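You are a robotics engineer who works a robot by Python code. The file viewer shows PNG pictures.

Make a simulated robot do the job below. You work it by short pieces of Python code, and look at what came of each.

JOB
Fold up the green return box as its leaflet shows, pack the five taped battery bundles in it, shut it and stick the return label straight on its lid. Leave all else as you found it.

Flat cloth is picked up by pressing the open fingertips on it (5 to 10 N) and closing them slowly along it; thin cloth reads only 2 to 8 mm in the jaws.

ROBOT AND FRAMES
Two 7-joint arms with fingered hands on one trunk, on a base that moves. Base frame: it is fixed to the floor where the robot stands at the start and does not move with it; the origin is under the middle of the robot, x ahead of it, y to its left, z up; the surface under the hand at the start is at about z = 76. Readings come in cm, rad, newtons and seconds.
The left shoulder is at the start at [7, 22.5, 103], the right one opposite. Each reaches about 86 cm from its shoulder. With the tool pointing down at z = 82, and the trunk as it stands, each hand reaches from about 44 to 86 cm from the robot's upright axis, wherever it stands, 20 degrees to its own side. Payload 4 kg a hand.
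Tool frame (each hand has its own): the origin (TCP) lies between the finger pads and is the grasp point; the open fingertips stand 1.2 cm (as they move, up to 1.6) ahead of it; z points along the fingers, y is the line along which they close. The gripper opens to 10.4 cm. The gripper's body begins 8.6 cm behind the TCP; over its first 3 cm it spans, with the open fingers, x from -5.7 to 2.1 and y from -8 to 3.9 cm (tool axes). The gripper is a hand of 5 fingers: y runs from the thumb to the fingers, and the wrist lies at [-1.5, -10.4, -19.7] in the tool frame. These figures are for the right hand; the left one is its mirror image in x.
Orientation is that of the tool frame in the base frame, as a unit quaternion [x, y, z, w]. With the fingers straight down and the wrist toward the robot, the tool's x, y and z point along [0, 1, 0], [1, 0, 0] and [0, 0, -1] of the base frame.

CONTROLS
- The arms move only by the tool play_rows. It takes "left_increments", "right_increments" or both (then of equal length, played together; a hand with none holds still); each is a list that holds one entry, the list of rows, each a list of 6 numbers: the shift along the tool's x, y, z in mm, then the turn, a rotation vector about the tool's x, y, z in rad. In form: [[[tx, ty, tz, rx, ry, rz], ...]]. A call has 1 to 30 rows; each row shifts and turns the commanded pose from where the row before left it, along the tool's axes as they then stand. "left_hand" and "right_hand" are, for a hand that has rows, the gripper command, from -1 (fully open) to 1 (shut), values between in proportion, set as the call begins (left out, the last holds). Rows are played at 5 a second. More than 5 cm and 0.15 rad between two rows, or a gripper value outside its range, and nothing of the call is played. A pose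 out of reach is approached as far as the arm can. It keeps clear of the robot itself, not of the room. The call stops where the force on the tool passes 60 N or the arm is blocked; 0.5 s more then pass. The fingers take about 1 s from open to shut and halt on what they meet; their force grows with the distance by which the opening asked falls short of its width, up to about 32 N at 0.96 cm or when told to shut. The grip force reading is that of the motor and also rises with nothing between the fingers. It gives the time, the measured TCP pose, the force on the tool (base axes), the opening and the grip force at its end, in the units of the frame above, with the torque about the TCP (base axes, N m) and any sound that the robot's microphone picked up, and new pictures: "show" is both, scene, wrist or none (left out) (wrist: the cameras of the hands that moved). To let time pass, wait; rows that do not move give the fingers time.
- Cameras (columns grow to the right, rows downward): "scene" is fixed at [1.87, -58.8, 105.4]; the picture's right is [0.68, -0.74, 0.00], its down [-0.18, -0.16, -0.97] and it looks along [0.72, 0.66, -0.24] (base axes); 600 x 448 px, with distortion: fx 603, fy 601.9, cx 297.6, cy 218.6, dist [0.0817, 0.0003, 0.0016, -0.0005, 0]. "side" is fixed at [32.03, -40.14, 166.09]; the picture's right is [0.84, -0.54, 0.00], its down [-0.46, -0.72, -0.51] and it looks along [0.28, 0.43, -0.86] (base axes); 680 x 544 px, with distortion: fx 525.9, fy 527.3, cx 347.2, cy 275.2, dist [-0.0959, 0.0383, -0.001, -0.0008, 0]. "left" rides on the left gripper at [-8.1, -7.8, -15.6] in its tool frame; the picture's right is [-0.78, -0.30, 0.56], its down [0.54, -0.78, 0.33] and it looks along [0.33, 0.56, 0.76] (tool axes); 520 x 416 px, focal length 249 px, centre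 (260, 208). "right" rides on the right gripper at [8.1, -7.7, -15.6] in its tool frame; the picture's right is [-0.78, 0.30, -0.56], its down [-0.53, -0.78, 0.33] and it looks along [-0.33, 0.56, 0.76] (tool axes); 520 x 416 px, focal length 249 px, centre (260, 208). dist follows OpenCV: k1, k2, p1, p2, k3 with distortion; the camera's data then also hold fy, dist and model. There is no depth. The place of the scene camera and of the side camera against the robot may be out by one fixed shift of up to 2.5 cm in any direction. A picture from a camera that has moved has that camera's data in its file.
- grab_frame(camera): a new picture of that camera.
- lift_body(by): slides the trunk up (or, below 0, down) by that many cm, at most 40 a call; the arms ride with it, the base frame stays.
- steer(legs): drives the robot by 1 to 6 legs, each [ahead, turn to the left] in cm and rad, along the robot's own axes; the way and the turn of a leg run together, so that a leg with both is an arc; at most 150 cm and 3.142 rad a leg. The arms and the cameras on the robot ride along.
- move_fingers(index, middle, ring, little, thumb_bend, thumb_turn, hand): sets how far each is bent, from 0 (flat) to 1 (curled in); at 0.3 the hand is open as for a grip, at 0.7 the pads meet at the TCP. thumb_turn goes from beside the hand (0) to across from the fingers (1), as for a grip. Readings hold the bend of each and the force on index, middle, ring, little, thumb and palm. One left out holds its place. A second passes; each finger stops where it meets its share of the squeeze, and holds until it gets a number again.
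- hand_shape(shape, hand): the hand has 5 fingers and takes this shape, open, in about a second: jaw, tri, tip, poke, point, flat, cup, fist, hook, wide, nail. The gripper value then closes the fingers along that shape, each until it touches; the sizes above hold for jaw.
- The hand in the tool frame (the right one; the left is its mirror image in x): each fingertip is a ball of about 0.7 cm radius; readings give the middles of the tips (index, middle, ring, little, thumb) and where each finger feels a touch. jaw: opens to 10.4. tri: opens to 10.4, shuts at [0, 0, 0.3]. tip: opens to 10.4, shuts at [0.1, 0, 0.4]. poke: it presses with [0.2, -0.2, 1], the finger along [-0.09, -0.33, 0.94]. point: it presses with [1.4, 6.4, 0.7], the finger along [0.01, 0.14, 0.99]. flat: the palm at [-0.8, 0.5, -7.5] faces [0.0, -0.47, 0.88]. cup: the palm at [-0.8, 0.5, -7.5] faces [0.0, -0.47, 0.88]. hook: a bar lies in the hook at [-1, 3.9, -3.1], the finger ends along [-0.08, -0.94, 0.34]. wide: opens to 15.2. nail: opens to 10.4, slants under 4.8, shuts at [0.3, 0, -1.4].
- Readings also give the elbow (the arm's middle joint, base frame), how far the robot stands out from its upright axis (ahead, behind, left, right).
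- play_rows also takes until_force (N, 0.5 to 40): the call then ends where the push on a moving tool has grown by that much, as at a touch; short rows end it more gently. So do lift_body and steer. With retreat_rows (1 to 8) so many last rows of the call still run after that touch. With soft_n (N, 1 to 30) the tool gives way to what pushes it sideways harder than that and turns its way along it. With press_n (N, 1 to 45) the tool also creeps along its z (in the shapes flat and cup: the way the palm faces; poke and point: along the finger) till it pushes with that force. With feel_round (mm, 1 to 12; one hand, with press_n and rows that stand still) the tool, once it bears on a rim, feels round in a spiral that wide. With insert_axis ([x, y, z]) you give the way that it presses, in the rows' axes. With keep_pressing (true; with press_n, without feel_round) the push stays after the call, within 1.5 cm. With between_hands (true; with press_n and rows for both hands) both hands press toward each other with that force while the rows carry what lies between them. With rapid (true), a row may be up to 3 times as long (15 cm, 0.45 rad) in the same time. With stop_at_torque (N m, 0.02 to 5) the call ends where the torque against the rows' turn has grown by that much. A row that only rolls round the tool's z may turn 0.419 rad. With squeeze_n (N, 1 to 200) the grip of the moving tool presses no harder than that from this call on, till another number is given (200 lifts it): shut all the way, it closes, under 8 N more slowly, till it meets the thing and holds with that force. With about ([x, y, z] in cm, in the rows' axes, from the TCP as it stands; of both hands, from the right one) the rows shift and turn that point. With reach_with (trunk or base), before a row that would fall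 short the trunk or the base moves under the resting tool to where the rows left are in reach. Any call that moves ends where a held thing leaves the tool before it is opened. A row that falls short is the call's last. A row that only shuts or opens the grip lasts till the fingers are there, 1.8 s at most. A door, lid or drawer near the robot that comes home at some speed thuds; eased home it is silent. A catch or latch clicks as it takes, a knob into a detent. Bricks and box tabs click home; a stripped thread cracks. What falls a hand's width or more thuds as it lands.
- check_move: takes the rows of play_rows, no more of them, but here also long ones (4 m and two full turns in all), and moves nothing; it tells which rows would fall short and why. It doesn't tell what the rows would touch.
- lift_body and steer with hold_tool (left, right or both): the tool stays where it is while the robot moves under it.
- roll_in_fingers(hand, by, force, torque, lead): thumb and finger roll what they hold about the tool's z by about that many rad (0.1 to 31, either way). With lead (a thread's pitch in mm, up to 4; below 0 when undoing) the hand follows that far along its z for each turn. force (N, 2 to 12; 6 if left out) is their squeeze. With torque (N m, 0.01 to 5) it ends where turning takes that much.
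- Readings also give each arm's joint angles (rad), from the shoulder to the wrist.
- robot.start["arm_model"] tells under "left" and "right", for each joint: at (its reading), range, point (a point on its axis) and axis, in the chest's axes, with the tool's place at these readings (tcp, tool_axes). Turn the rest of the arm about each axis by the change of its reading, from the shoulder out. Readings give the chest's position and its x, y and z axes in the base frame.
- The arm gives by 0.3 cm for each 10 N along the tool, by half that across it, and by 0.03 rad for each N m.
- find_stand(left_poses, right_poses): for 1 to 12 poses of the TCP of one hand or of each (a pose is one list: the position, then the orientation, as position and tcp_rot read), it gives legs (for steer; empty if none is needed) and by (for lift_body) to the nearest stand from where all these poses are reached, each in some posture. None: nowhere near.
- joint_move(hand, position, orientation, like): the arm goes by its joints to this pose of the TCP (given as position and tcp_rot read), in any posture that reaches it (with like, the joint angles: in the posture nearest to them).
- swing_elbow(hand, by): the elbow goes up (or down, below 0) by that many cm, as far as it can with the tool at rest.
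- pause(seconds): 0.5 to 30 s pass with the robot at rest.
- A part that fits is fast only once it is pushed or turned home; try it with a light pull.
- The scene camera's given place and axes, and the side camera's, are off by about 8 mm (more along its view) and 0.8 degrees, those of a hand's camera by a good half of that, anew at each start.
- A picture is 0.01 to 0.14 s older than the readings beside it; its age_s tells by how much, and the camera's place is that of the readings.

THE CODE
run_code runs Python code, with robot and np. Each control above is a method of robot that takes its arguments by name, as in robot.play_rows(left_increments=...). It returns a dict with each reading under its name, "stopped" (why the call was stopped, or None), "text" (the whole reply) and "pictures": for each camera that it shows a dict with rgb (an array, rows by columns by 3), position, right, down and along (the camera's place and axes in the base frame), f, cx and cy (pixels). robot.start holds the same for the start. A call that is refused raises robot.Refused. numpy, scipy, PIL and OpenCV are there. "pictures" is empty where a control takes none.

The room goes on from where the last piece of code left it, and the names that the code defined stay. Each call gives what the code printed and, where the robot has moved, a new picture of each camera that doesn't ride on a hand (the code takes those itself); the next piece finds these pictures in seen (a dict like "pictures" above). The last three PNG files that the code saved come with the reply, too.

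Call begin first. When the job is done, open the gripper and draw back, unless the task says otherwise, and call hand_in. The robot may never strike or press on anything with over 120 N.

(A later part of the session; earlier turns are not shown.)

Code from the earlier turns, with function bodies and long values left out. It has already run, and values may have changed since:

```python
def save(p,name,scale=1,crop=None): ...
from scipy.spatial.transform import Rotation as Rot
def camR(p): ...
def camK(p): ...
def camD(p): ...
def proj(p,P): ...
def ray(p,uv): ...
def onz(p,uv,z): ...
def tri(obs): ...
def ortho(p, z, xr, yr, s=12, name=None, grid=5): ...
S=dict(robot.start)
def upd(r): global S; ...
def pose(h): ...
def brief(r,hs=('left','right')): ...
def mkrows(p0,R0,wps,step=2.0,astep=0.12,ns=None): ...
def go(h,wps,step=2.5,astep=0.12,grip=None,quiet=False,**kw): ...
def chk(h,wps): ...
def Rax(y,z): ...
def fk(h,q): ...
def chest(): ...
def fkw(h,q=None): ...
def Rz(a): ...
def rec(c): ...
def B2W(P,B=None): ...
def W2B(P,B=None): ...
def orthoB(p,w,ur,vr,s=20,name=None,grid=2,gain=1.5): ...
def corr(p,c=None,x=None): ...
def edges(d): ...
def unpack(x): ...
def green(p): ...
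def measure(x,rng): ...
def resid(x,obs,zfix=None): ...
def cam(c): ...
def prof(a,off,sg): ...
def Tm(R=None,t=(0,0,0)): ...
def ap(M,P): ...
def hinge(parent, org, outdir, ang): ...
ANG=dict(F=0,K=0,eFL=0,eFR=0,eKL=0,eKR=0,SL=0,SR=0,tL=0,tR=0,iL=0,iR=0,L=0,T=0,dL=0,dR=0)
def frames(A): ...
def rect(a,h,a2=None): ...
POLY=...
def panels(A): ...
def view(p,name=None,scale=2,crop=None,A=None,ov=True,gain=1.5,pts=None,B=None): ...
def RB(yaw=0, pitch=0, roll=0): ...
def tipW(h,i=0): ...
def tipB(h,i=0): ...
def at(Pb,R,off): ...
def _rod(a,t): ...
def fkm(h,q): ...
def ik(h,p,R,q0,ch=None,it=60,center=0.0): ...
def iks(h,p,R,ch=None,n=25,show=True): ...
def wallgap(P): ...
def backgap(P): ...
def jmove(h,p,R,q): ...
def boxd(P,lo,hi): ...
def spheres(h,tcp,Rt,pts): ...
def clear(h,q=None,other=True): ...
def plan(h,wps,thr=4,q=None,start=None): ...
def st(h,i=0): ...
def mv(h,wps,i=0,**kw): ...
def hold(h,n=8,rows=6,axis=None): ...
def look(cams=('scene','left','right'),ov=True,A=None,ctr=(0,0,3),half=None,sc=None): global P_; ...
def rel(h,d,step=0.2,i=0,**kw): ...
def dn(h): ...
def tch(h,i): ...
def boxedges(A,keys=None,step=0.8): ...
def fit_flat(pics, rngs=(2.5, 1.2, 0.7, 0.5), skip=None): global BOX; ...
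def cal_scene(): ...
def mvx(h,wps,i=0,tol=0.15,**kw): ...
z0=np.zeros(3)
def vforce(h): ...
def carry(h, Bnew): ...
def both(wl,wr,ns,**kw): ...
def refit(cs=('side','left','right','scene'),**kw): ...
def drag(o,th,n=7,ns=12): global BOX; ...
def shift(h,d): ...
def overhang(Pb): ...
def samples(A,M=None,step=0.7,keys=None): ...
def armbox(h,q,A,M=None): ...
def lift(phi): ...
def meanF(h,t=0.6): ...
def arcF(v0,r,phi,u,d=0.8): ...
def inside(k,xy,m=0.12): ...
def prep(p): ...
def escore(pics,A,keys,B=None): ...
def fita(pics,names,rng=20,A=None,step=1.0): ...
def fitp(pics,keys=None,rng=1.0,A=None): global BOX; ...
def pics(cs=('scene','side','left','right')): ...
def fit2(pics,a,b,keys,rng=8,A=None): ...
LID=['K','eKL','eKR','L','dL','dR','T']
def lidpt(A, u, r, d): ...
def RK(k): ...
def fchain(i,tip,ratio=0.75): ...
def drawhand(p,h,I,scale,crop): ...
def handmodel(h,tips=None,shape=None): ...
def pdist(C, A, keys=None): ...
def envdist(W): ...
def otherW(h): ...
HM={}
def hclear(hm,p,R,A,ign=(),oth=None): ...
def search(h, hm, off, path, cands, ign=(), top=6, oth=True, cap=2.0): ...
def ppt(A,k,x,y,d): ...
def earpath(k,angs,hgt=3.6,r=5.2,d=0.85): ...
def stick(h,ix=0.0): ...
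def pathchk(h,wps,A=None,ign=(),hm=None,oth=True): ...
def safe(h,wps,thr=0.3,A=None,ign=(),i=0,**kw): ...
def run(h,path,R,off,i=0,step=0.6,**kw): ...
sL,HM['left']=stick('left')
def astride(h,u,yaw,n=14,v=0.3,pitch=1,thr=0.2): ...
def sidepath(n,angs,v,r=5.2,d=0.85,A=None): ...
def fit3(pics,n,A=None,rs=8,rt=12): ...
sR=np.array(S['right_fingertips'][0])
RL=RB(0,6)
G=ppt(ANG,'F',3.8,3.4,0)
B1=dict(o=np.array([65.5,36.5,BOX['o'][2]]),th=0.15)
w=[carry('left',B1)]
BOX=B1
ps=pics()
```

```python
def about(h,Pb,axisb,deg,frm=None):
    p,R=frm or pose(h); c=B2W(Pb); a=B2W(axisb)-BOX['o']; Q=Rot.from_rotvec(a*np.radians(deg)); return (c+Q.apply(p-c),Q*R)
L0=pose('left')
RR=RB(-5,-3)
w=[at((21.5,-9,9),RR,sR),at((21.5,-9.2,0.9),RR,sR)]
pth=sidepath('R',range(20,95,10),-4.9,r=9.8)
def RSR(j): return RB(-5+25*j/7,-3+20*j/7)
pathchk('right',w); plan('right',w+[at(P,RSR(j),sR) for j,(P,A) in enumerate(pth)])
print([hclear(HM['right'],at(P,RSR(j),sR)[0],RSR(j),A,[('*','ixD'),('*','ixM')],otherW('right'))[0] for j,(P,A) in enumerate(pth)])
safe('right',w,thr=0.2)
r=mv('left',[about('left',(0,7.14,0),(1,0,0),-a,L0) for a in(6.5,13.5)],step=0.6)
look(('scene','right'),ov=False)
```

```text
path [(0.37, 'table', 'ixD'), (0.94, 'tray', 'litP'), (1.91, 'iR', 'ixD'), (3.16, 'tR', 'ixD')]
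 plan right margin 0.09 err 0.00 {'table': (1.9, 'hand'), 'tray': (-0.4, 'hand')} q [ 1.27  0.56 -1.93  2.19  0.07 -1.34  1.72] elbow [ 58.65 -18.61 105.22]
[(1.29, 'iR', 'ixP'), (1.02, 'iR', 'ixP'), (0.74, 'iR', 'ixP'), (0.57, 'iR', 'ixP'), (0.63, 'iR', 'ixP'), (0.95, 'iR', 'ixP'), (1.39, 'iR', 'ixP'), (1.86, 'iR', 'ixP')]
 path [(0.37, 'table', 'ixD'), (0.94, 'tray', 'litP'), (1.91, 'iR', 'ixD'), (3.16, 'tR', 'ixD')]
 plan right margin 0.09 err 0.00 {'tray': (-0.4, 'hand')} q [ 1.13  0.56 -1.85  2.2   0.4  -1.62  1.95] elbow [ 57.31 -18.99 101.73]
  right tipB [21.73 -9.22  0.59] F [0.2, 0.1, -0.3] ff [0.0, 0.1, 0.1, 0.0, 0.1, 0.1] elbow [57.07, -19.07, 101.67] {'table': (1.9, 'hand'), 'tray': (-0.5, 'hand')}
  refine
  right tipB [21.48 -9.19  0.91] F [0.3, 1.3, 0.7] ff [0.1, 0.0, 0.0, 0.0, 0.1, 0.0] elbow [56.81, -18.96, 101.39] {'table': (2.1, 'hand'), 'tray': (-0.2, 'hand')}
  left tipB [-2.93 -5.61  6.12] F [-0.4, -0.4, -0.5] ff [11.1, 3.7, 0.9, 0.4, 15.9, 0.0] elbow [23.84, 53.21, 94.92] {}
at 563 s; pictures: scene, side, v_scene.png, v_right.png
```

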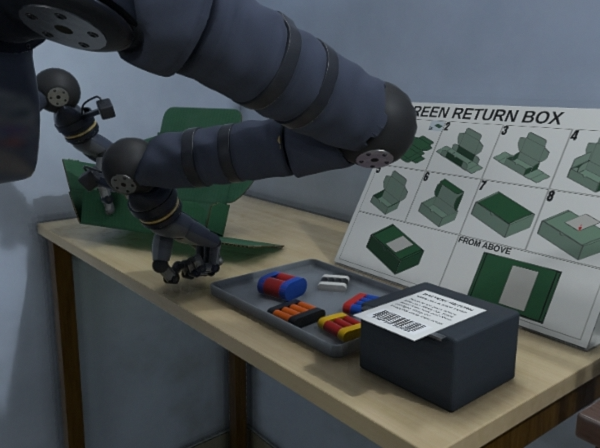

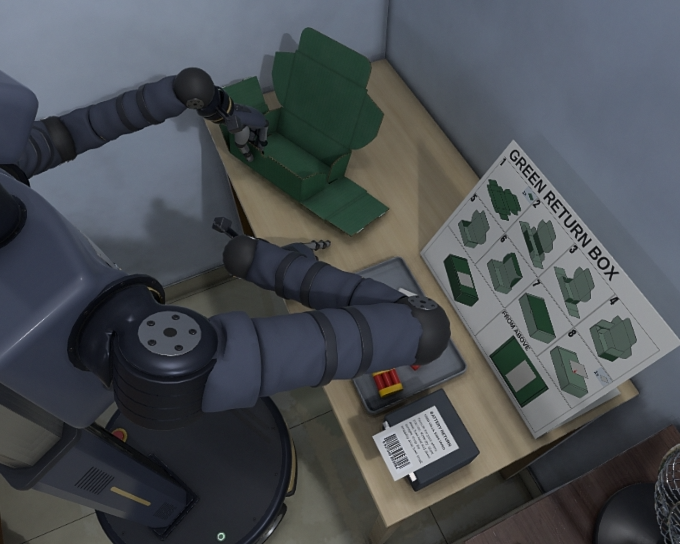

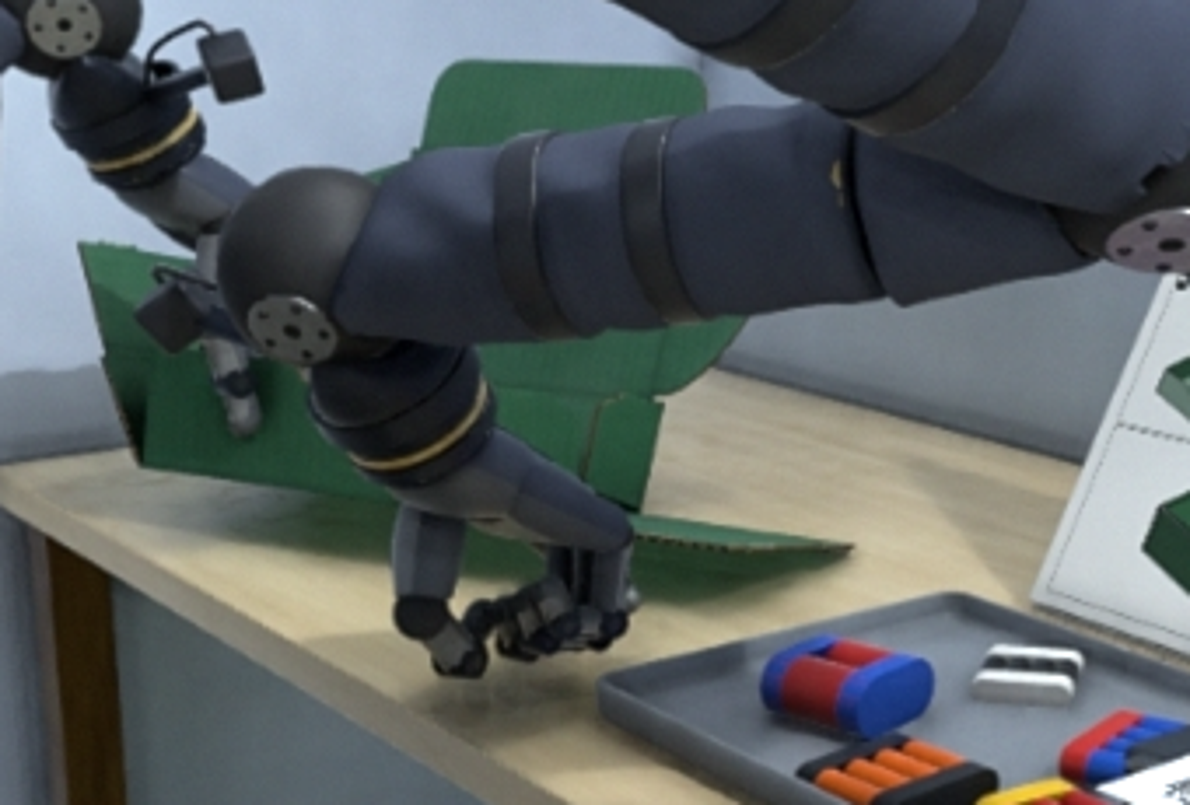

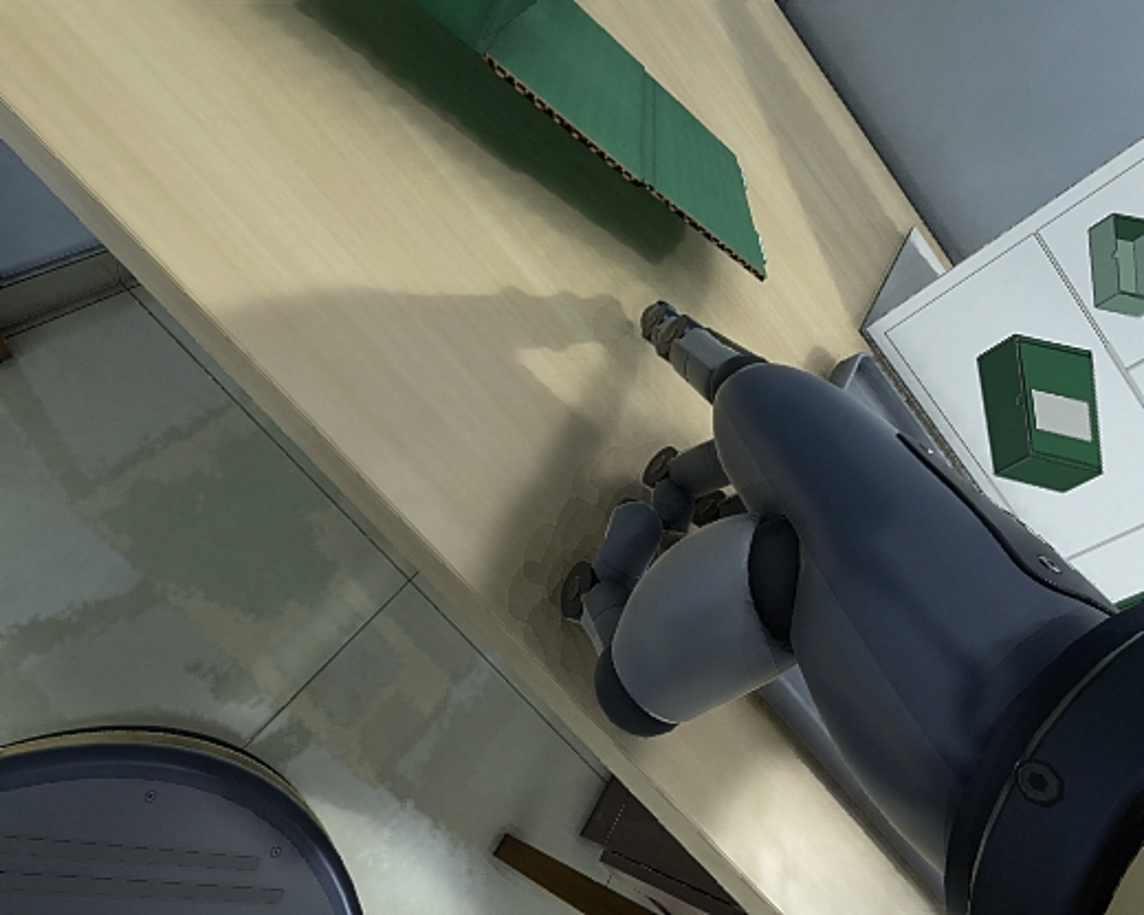

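```python
r=mv('right',[at((21.2,-4.6,0.9),RR,sR)],step=0.8)
p0,R0=L0
r=both([about('left',(0,7.14,0),(1,0,0),-6.5,L0),(p0+[0,0,-0.25],R0)],[at((21.2,-4.7,1.3),RR,sR),at(pth[0][0]-[0,0,0.4],RR,sR)],[6,6]); st('left'); st('right')
r=run('right',pth[:4],RSR,sR); print(meanF('right'),tch('right',0),S['left_contact_force'])
look(('scene','right'),A=pth[3][1])
```

```text
right tipB [21.09 -4.48  0.99] F [-0.2, 0.4, 0.2] ff [0.3, 0.0, 0.0, 0.1, 0.1, 0.1] elbow [57.96, -18.78, 103.12] {'table': (1.9, 'hand'), 'tray': (1.0, 'hand')}
  left tipB [-2.64 -6.76  3.23] F [0.4, 1.0, 3.9] ff [20.0, 2.0, 0.5, 0.0, 20.7, 0.1] elbow [18.1, 53.57, 92.51] {}
  right tipB [20.94 -4.79  2.56] F [-2.1, -0.7, -1.3] ff [1.4, 0.1, 0.0, 0.0, 0.0, 0.0] elbow [57.86, -18.38, 103.21] {'table': (3.1, 'hand'), 'tray': (1.8, 'hand')}
  right tipB [18.17 -5.05  6.55] F [-0.3, -0.2, 1.1] ff [0.0, 0.0, 0.1, 0.0, 0.0, 0.0] elbow [58.28, -19.31, 104.93] {}
[-0.01 -0.13  0.16] (array([-0.04,  0.38, -1.6 ]), array([18.19, -4.86,  8.15])) [0.0, 1.0, -0.1]
at 570 s; pictures: scene, side, v_scene.png, v_right.png
```

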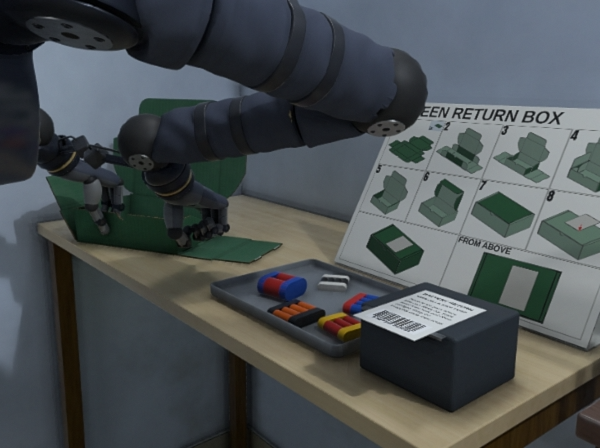

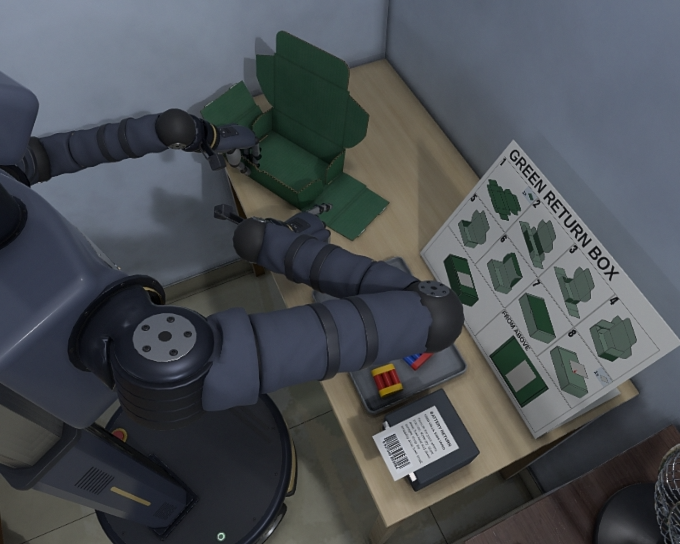

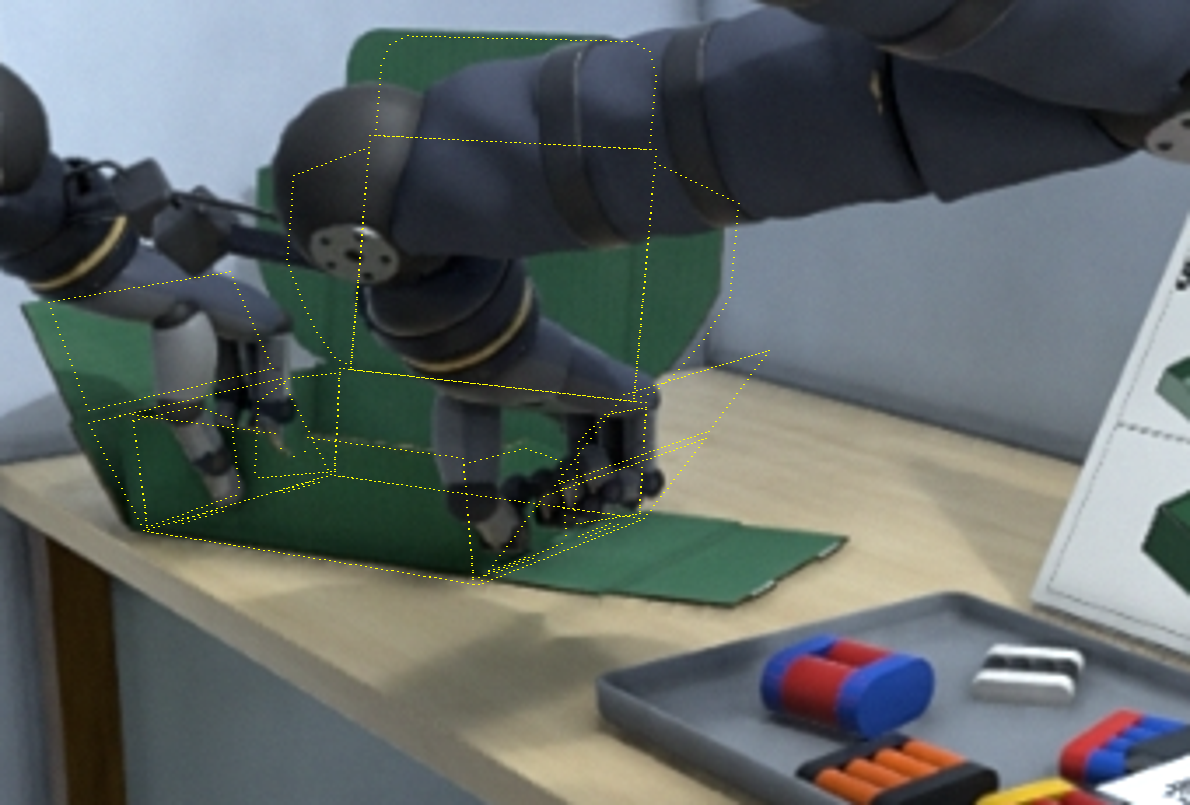

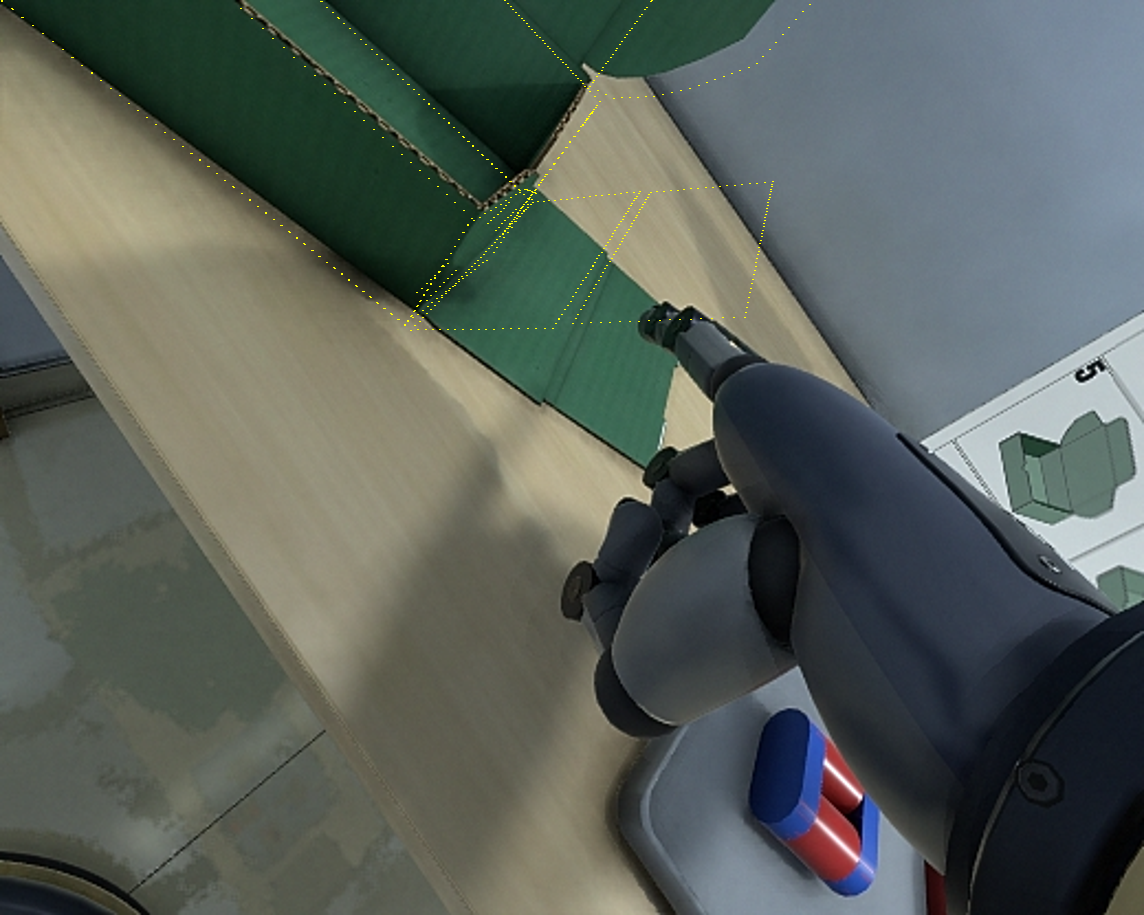

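```python
r=upd(robot.play_rows(left_increments=[[[0]*6]*4],left_hand=1,squeeze_n=30))
r=rel('right',(2,-4,1.5),step=1.5)
ANG['SR']=4; ps=pics(); fitp(ps,['base','F','K','L','T','dL','dR'],rng=1.0); fita(ps,['F'],6); fit2(ps,'K','L',LID,4); fit3(ps,'R',rs=6,rt=6); st('left')
look(('scene','right'))
```

```text
right tipB [20.19 -9.22  7.96] F [-0.4, -0.7, 0.5] ff [0.1, 0.0, 0.0, 0.1, 0.0, 0.1] elbow [57.96, -21.18, 105.2] {}
  pose [65.52 38.02] 0.3308 moved [0.04 0.56 0.98] score 668
  F 86.0 score 183/172;
  K 79.0 L 1.0 score 387
   SR 2.0 fold -1.0 score 234
  left tipB [-3.27 -6.72  2.91] F [0.0, -1.2, 0.2] ff [17.5, 5.1, 3.6, 0.0, 26.4, 0.0] elbow [18.11, 53.69, 92.56] {}
at 572 s; pictures: scene, side, v_scene.png, v_right.png
```

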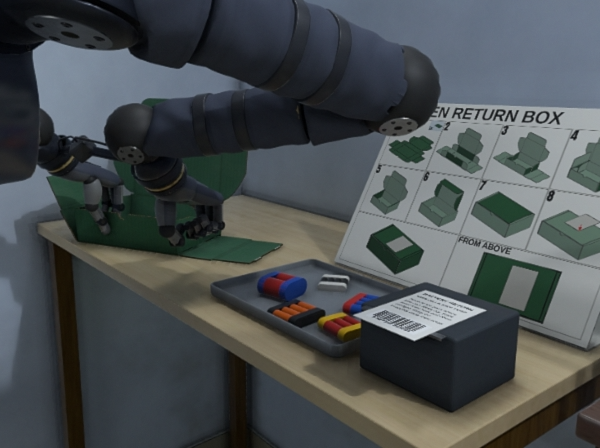

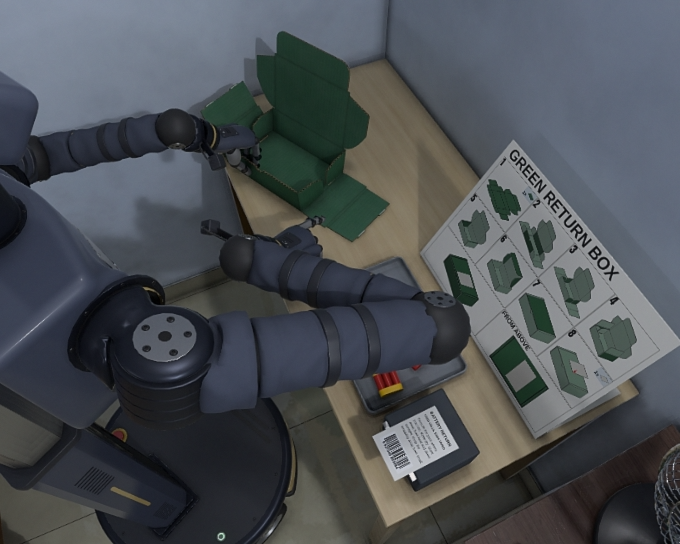

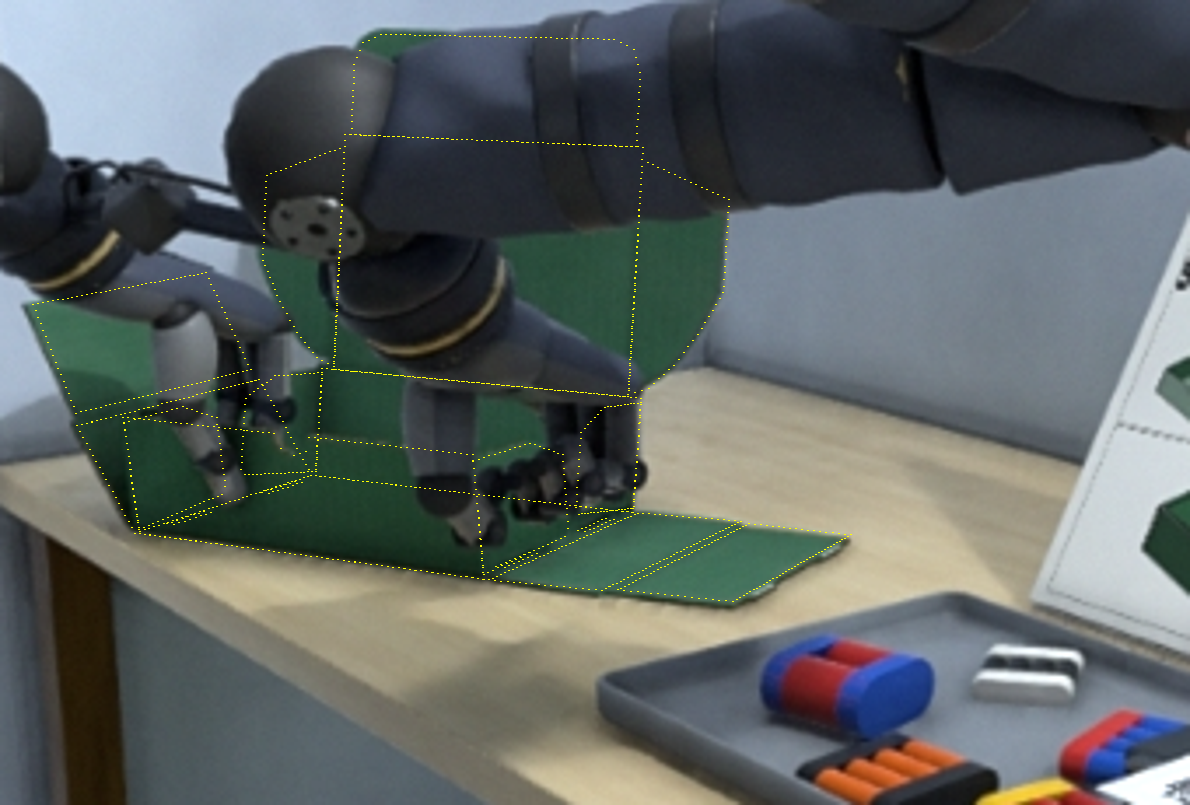

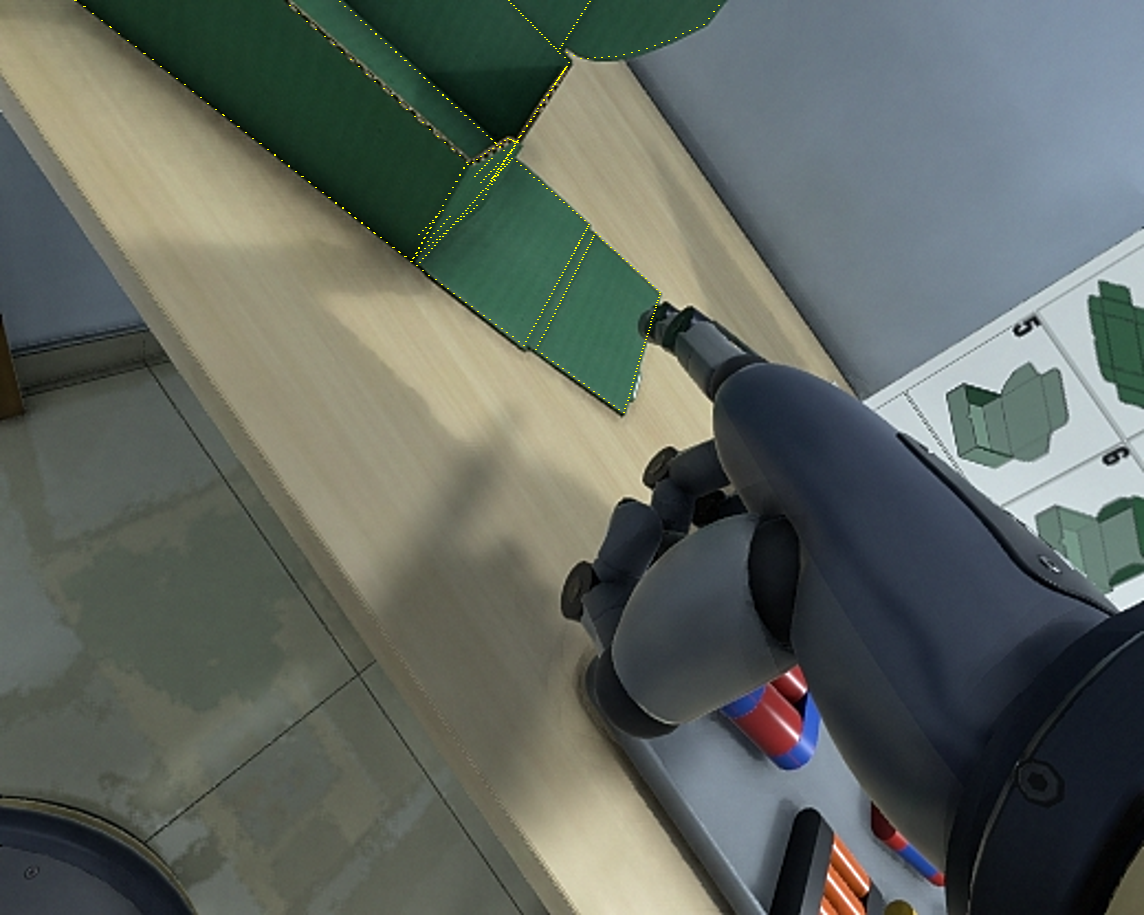

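```python
import inspect
print(BOX, ANG)
print(pose('left'),pose('right'))
```

```text
{'o': array([65.52, 38.02, 76.47]), 'th': np.float64(0.33082385859266467)} {'F': 86.0, 'K': np.float64(79.0), 'eFL': 90.0, 'eFR': 84.0, 'eKL': 92.0, 'eKR': 86, 'SL': np.float64(59.0), 'SR': np.float64(2.0), 'tL': np.float64(3.5), 'tR': np.float64(-0.5), 'iL': np.float64(3.5), 'iR': np.float64(-0.5), 'L': np.float64(1.0), 'T': 0, 'dL': 0, 'dR': 0}
(array([57.4 , 39.33, 79.68]), Rotation.from_matrix(array([[-0.14,  0.99,  0.1 ],
                            [ 0.99,  0.14,  0.01],
                            [-0.  ,  0.1 , -0.99]]))) (array([53.67, 11.01, 81.11]), Rotation.from_matrix(array([[-0.36,  0.93,  0.09],
                            [ 0.93,  0.36,  0.03],
                            [-0.01,  0.1 , -1.  ]])))
at 572 s; pictures: none, as the robot has not moved
```

```python
look(('scene','side','right'))
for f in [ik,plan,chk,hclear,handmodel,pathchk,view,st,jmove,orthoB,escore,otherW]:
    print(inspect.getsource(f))
print({k:(np.round(v,2).tolist()) for k,v in POLY.items()})
print(S['text'])
```

```text
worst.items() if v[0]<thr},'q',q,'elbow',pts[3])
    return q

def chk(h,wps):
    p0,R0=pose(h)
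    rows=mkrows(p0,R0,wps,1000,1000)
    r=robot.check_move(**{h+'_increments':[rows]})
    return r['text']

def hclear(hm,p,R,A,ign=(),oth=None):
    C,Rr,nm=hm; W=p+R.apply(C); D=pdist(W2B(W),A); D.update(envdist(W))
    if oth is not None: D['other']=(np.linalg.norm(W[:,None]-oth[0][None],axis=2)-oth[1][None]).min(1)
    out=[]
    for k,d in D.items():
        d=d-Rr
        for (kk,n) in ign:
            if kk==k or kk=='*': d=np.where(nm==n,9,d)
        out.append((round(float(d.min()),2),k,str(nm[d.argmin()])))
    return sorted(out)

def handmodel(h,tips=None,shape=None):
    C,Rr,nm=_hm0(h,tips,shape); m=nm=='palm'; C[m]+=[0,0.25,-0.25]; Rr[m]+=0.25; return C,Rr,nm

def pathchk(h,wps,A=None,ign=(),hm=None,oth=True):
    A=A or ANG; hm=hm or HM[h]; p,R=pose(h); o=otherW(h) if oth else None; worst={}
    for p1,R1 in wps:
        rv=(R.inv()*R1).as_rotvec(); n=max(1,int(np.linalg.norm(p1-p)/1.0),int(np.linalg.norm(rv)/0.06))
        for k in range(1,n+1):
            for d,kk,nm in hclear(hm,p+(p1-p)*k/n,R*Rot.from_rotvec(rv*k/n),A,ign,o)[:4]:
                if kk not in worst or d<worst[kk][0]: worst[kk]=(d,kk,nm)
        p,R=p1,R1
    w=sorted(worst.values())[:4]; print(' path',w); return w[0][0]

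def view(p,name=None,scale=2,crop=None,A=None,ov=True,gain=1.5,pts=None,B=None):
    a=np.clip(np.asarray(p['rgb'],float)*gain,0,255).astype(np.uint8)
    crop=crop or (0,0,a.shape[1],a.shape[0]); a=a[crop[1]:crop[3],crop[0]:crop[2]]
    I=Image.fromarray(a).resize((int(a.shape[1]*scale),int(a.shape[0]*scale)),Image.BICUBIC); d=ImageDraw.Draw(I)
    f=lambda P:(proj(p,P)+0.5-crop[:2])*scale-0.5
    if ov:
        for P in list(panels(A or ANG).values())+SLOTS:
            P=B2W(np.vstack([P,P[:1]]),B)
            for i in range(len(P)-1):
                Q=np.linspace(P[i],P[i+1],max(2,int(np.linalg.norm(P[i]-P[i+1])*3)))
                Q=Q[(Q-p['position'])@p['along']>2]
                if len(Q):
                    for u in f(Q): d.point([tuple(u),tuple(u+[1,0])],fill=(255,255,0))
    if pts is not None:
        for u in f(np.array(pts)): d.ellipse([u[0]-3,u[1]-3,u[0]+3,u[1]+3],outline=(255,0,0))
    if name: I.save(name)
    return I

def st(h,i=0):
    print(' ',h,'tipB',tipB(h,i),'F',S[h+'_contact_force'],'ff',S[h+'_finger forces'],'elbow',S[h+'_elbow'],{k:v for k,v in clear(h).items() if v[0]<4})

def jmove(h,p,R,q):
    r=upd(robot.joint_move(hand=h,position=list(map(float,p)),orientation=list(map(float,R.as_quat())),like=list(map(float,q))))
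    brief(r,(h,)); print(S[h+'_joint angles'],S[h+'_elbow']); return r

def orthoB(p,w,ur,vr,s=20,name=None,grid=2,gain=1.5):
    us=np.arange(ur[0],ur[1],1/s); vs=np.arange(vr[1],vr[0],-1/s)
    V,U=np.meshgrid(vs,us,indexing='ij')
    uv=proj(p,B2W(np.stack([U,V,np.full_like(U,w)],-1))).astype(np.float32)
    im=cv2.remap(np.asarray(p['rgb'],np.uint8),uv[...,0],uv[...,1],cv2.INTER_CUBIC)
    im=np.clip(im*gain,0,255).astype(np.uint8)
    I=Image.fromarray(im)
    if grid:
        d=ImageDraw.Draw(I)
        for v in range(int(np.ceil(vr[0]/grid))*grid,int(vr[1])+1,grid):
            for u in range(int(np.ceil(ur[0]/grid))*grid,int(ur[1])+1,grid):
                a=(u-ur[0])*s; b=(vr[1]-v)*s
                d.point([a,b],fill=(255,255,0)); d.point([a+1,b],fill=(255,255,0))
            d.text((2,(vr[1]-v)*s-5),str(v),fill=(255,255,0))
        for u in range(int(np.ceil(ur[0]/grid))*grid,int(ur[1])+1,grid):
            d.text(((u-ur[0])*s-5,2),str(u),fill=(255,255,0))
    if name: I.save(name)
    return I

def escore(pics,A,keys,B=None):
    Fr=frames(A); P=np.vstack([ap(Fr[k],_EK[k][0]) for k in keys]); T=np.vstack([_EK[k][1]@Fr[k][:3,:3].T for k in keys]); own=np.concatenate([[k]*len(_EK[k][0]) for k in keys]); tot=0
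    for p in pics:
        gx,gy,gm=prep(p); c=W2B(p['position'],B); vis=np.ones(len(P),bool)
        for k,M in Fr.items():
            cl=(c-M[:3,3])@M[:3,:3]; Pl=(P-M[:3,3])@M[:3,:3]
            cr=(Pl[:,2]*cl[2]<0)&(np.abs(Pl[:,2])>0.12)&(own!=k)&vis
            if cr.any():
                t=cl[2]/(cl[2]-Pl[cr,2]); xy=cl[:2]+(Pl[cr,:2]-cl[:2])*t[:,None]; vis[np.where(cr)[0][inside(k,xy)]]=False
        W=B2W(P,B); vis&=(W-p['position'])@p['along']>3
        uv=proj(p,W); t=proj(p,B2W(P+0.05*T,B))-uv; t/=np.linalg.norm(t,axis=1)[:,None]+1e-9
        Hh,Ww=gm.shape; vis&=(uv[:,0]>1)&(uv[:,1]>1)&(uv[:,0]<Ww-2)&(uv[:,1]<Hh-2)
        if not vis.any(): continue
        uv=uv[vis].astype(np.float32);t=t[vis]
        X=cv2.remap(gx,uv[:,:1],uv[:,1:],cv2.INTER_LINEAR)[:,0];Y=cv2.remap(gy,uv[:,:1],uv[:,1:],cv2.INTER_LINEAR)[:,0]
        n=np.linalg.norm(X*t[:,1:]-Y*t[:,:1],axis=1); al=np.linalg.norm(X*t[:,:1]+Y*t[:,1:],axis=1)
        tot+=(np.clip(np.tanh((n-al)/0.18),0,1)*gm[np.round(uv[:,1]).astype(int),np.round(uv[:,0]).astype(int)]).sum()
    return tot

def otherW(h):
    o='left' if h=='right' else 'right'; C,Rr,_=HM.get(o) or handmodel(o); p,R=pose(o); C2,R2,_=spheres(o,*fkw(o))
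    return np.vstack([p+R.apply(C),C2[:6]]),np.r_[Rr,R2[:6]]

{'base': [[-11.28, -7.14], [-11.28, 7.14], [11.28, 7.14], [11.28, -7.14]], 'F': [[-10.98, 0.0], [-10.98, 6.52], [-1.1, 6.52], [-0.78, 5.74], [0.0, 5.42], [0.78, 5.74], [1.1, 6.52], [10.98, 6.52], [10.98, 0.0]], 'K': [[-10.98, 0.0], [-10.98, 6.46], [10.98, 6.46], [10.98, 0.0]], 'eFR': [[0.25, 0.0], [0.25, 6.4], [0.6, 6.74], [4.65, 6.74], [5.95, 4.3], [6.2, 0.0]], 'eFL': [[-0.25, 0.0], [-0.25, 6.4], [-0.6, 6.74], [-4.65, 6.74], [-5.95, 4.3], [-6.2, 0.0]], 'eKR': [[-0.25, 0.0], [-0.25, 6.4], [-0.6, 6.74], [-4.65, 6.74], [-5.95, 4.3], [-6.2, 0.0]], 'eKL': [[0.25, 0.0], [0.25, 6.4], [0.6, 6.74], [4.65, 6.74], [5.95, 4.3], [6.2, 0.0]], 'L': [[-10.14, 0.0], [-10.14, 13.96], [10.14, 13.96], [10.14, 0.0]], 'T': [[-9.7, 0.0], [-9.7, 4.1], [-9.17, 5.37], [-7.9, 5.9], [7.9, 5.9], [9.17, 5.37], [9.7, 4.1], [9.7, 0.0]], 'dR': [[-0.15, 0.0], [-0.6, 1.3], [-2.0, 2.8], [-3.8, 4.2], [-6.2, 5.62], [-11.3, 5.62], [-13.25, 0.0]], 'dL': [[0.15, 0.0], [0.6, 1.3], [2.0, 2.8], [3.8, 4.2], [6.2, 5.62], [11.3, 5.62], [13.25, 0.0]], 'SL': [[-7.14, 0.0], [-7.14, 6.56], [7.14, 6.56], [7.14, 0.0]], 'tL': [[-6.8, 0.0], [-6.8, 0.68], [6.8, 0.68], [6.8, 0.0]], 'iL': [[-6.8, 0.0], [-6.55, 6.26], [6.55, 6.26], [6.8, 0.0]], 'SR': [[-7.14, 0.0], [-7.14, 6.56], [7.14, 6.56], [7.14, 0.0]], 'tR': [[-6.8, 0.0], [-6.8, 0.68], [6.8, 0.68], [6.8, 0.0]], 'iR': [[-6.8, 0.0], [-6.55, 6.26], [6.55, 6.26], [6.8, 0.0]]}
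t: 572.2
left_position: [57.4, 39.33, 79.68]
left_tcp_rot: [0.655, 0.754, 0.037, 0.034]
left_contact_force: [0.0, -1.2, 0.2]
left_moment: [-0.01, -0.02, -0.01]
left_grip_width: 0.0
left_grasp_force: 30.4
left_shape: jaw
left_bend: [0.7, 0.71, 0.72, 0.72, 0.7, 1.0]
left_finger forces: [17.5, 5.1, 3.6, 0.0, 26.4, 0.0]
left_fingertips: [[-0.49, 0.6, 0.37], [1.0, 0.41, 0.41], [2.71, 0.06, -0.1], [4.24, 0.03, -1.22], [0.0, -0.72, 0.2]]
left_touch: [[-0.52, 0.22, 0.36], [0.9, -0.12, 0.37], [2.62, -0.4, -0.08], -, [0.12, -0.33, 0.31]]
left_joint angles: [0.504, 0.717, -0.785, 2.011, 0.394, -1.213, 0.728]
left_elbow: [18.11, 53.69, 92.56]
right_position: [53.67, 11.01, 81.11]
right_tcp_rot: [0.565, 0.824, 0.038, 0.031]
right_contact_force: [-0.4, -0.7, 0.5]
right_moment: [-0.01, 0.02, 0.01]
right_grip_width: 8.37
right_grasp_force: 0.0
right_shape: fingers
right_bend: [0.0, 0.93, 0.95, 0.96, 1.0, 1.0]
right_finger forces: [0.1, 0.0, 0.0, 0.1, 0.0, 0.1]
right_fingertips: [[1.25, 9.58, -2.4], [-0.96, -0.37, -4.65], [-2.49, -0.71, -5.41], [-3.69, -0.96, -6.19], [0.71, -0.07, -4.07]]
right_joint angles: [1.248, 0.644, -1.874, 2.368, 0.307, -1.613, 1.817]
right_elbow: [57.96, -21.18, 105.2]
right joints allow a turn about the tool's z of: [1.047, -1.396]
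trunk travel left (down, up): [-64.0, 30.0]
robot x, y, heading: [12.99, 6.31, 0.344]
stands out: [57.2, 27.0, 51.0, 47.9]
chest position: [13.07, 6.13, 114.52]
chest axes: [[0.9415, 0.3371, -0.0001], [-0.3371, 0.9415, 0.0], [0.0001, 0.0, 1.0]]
at 572 s; pictures: v_scene.png, v_side.png, v_right.png
```

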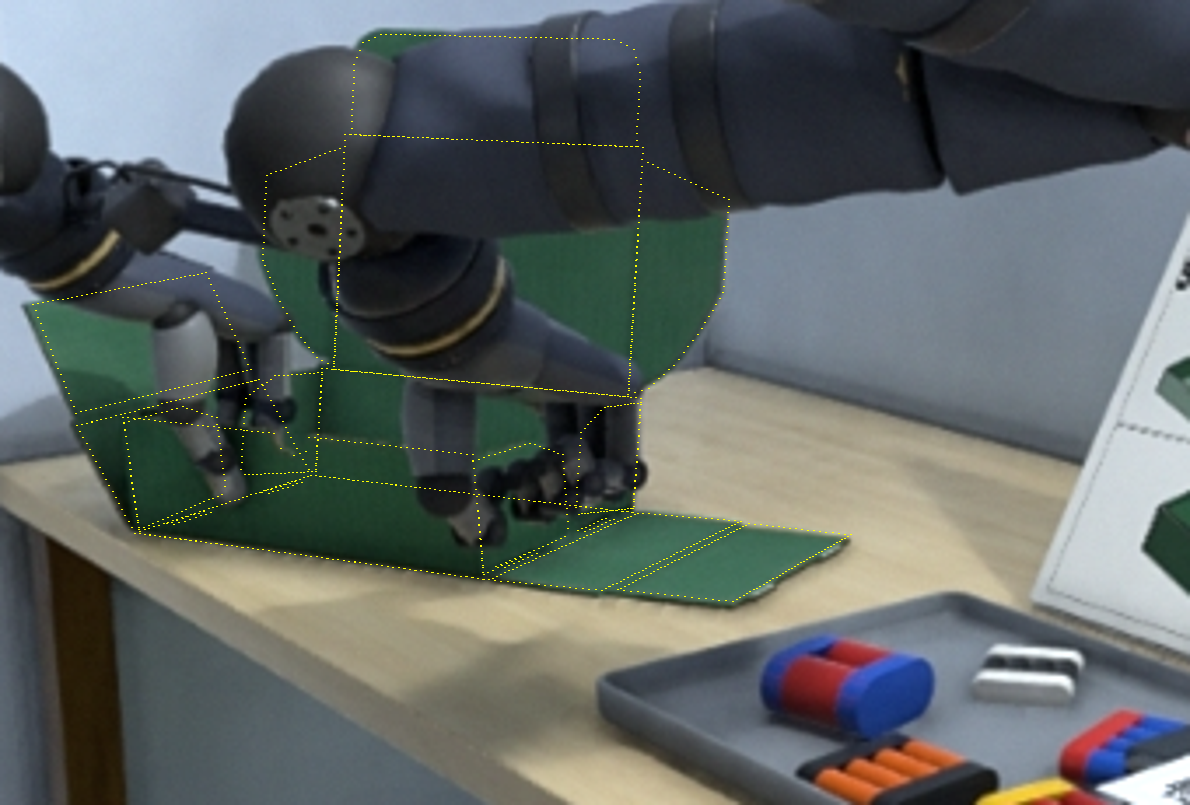

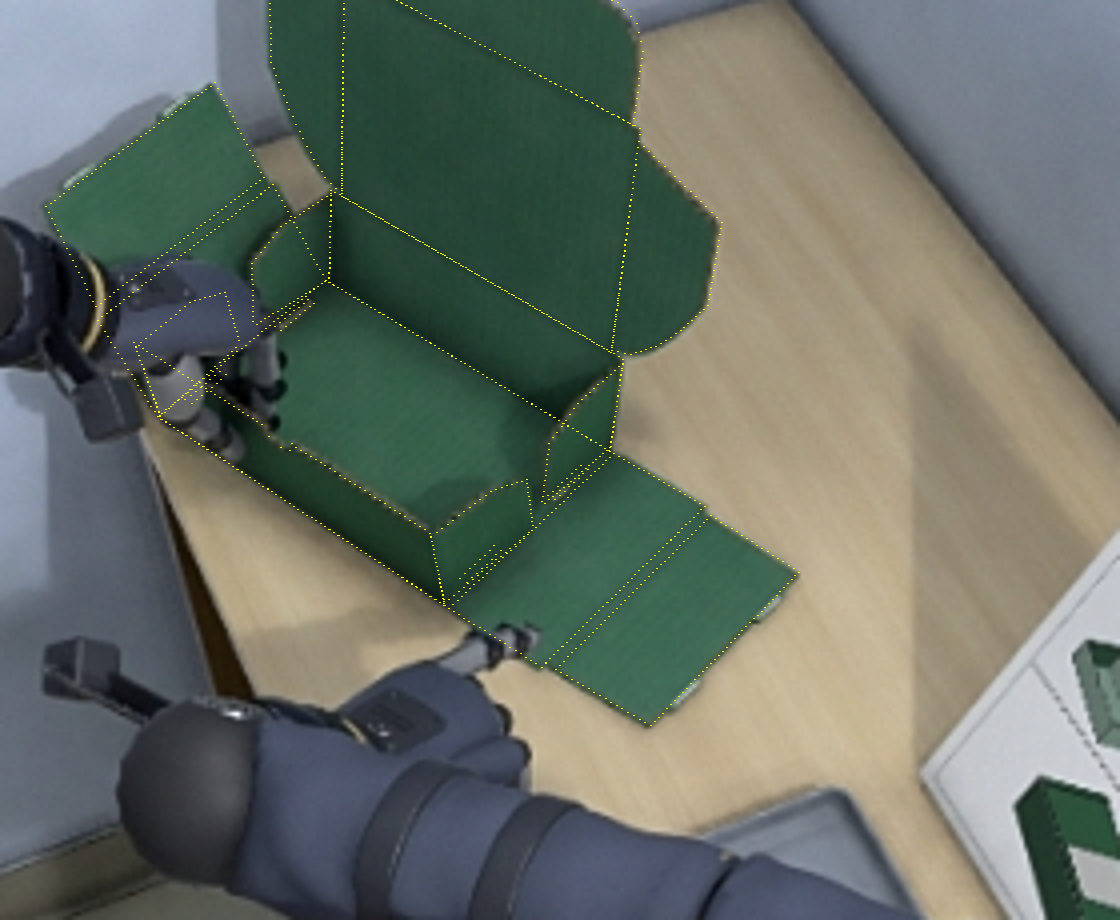

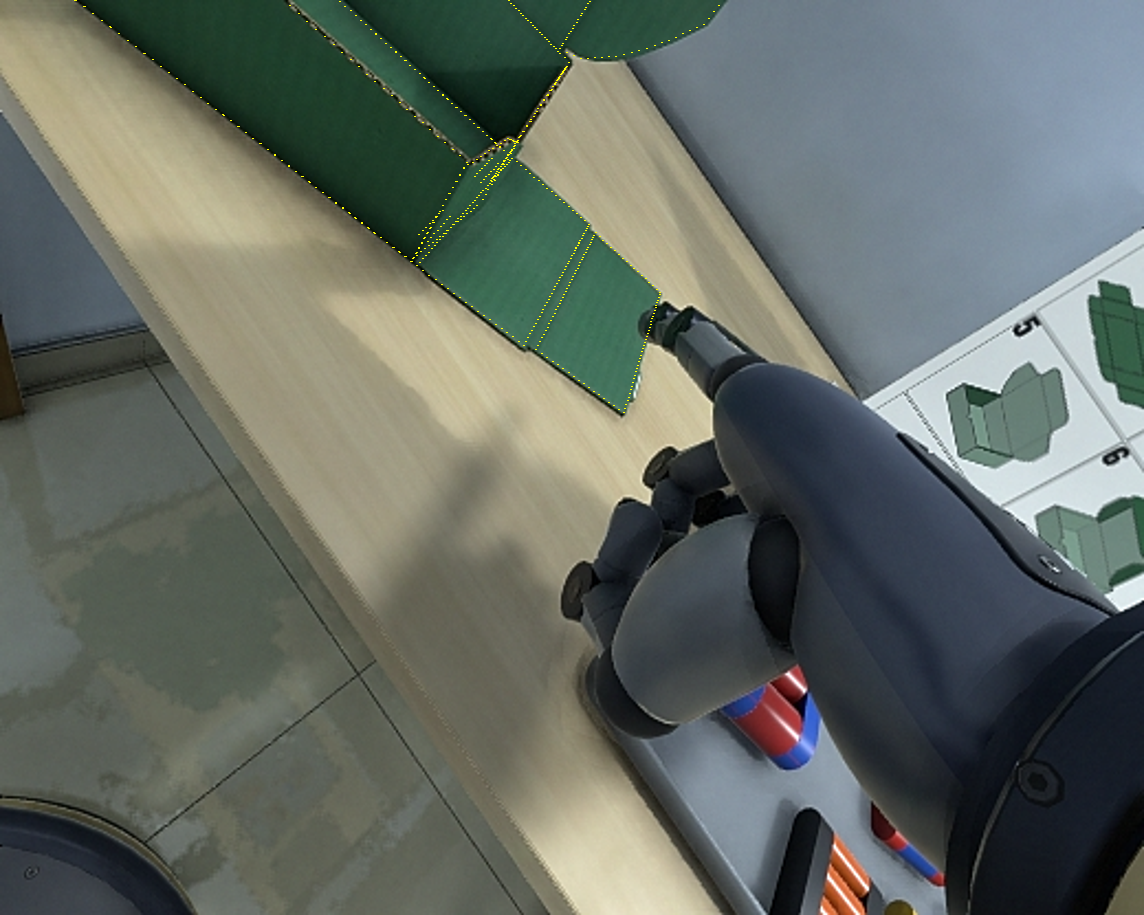

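```python
L0=pose('left')
sR=np.array(S['right_fingertips'][0]); HM['right']=handmodel('right',shape='poke'); HM['left']=handmodel('left')
print(sR)
R=RB(-5,-3)
wps=[at((21.5,-9.4,5),R,sR),at((21.5,-9.4,1.1),R,sR)]
print(pathchk('right',wps)); plan('right',wps,thr=1)
print(hclear(HM['right'],*wps[-1],ANG)[:5])
C,Rr,nm=HM['right']
for n in np.unique(nm): 
    m=nm==n; print(n, np.round(C[m][[0,-1]],1).tolist(), Rr[m].max())
```

```text
[ 1.25  9.58 -2.4 ]
 path [(0.57, 'table', 'ixD'), (1.23, 'tray', 'litP'), (2.07, 'iR', 'ixD'), (3.28, 'tR', 'ixD')]
0.57
 plan right margin 0.25 err 0.00 {'tray': (-0.4, 'hand')} q [ 1.17  0.62 -1.85  2.19  0.42 -1.52  1.85] elbow [ 57.26 -20.58 103.13]
[(0.57, 'table', 'ixD'), (1.23, 'tray', 'litP'), (2.07, 'iR', 'ixD'), (3.28, 'tR', 'ixD'), (3.62, 'SR', 'ixD')]
cam [[8.6, -8.5, -16.7], [8.6, -8.5, -16.7]] 2.4
camarm [[7.0, -8.3, -16.5], [1.5, -7.5, -15.8]] 0.9000000000000001
flange [[-1.5, -5.6, -13.4], [-1.5, -7.1, -15.3]] 3.4
ixD [[1.2, 8.6, -3.8], [1.2, 9.6, -2.4]] 0.75
ixM [[1.0, 6.8, -5.4], [1.2, 8.6, -3.8]] 0.85
ixP [[0.8, 3.2, -7.3], [1.0, 6.8, -5.4]] 0.95
litD [[-3.9, -0.5, -4.7], [-3.7, -1.0, -6.2]] 0.75
litM [[-4.1, 1.5, -4.5], [-3.9, -0.5, -4.7]] 0.85
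litP [[-4.6, 2.8, -7.9], [-4.1, 1.5, -4.5]] 0.95
midD [[-1.0, -0.2, -2.8], [-1.0, -0.4, -4.6]] 0.75
midM [[-1.0, 2.5, -2.8], [-1.0, -0.2, -2.8]] 0.85
midP [[-1.1, 3.3, -7.3], [-1.0, 2.5, -2.8]] 0.95
palm [[0.8, 2.7, -8.2], [-3.0, -3.0, -11.2]] 1.85
ringD [[-2.6, -0.6, -3.7], [-2.5, -0.7, -5.4]] 0.75
ringM [[-2.7, 1.8, -3.4], [-2.6, -0.6, -3.7]] 0.85
ringP [[-2.9, 3.1, -7.5], [-2.7, 1.8, -3.4]] 0.95
thD [[0.8, -1.6, -2.6], [0.7, -0.1, -4.1]] 0.85
thP [[0.4, -3.8, -5.0], [0.8, -1.6, -2.6]] 0.95
thenar [[0.0, -2.6, -9.0], [0.4, -3.8, -5.0]] 1.7
wrist [[-1.5, -10.4, -19.7], [-1.5, -10.4, -19.7]] 4.4
at 572 s; pictures: none, as the robot has not moved
```

```python
mv('right',wps[:1],step=1.5)
mv('right',wps[1:],step=0.6,until_force=3)
Lt=about('left',(0,7.14,0),(1,0,0),-15,L0)
mv('left',[about('left',(0,7.14,0),(1,0,0),-a,L0) for a in (3,6,9,12,15)],step=0.6)
look(('scene','side','right'),ov=False)
```

```text
right tipB [21.59 -9.31  5.  ] F [0.9, -0.4, 0.3] ff [0.0, 0.0, 0.1, 0.1, 0.0, 0.0] elbow [57.63, -20.96, 104.99] {'tray': (2.8, 'hand')}
  right tipB [21.48 -9.35  1.1 ] F [-0.3, -1.0, -0.8] ff [0.0, 0.0, 0.1, 0.0, 0.0, 0.0] elbow [57.14, -20.79, 102.9] {'table': (2.4, 'hand'), 'tray': (-0.4, 'hand')}
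  left tipB [-2.99 -5.75  6.34] F [0.2, -0.3, -0.9] ff [18.6, 4.6, 3.5, 0.0, 26.4, 0.0] elbow [24.14, 53.24, 95.04] {}
at 578 s; pictures: scene, side, v_scene.png, v_side.png, v_right.png
```

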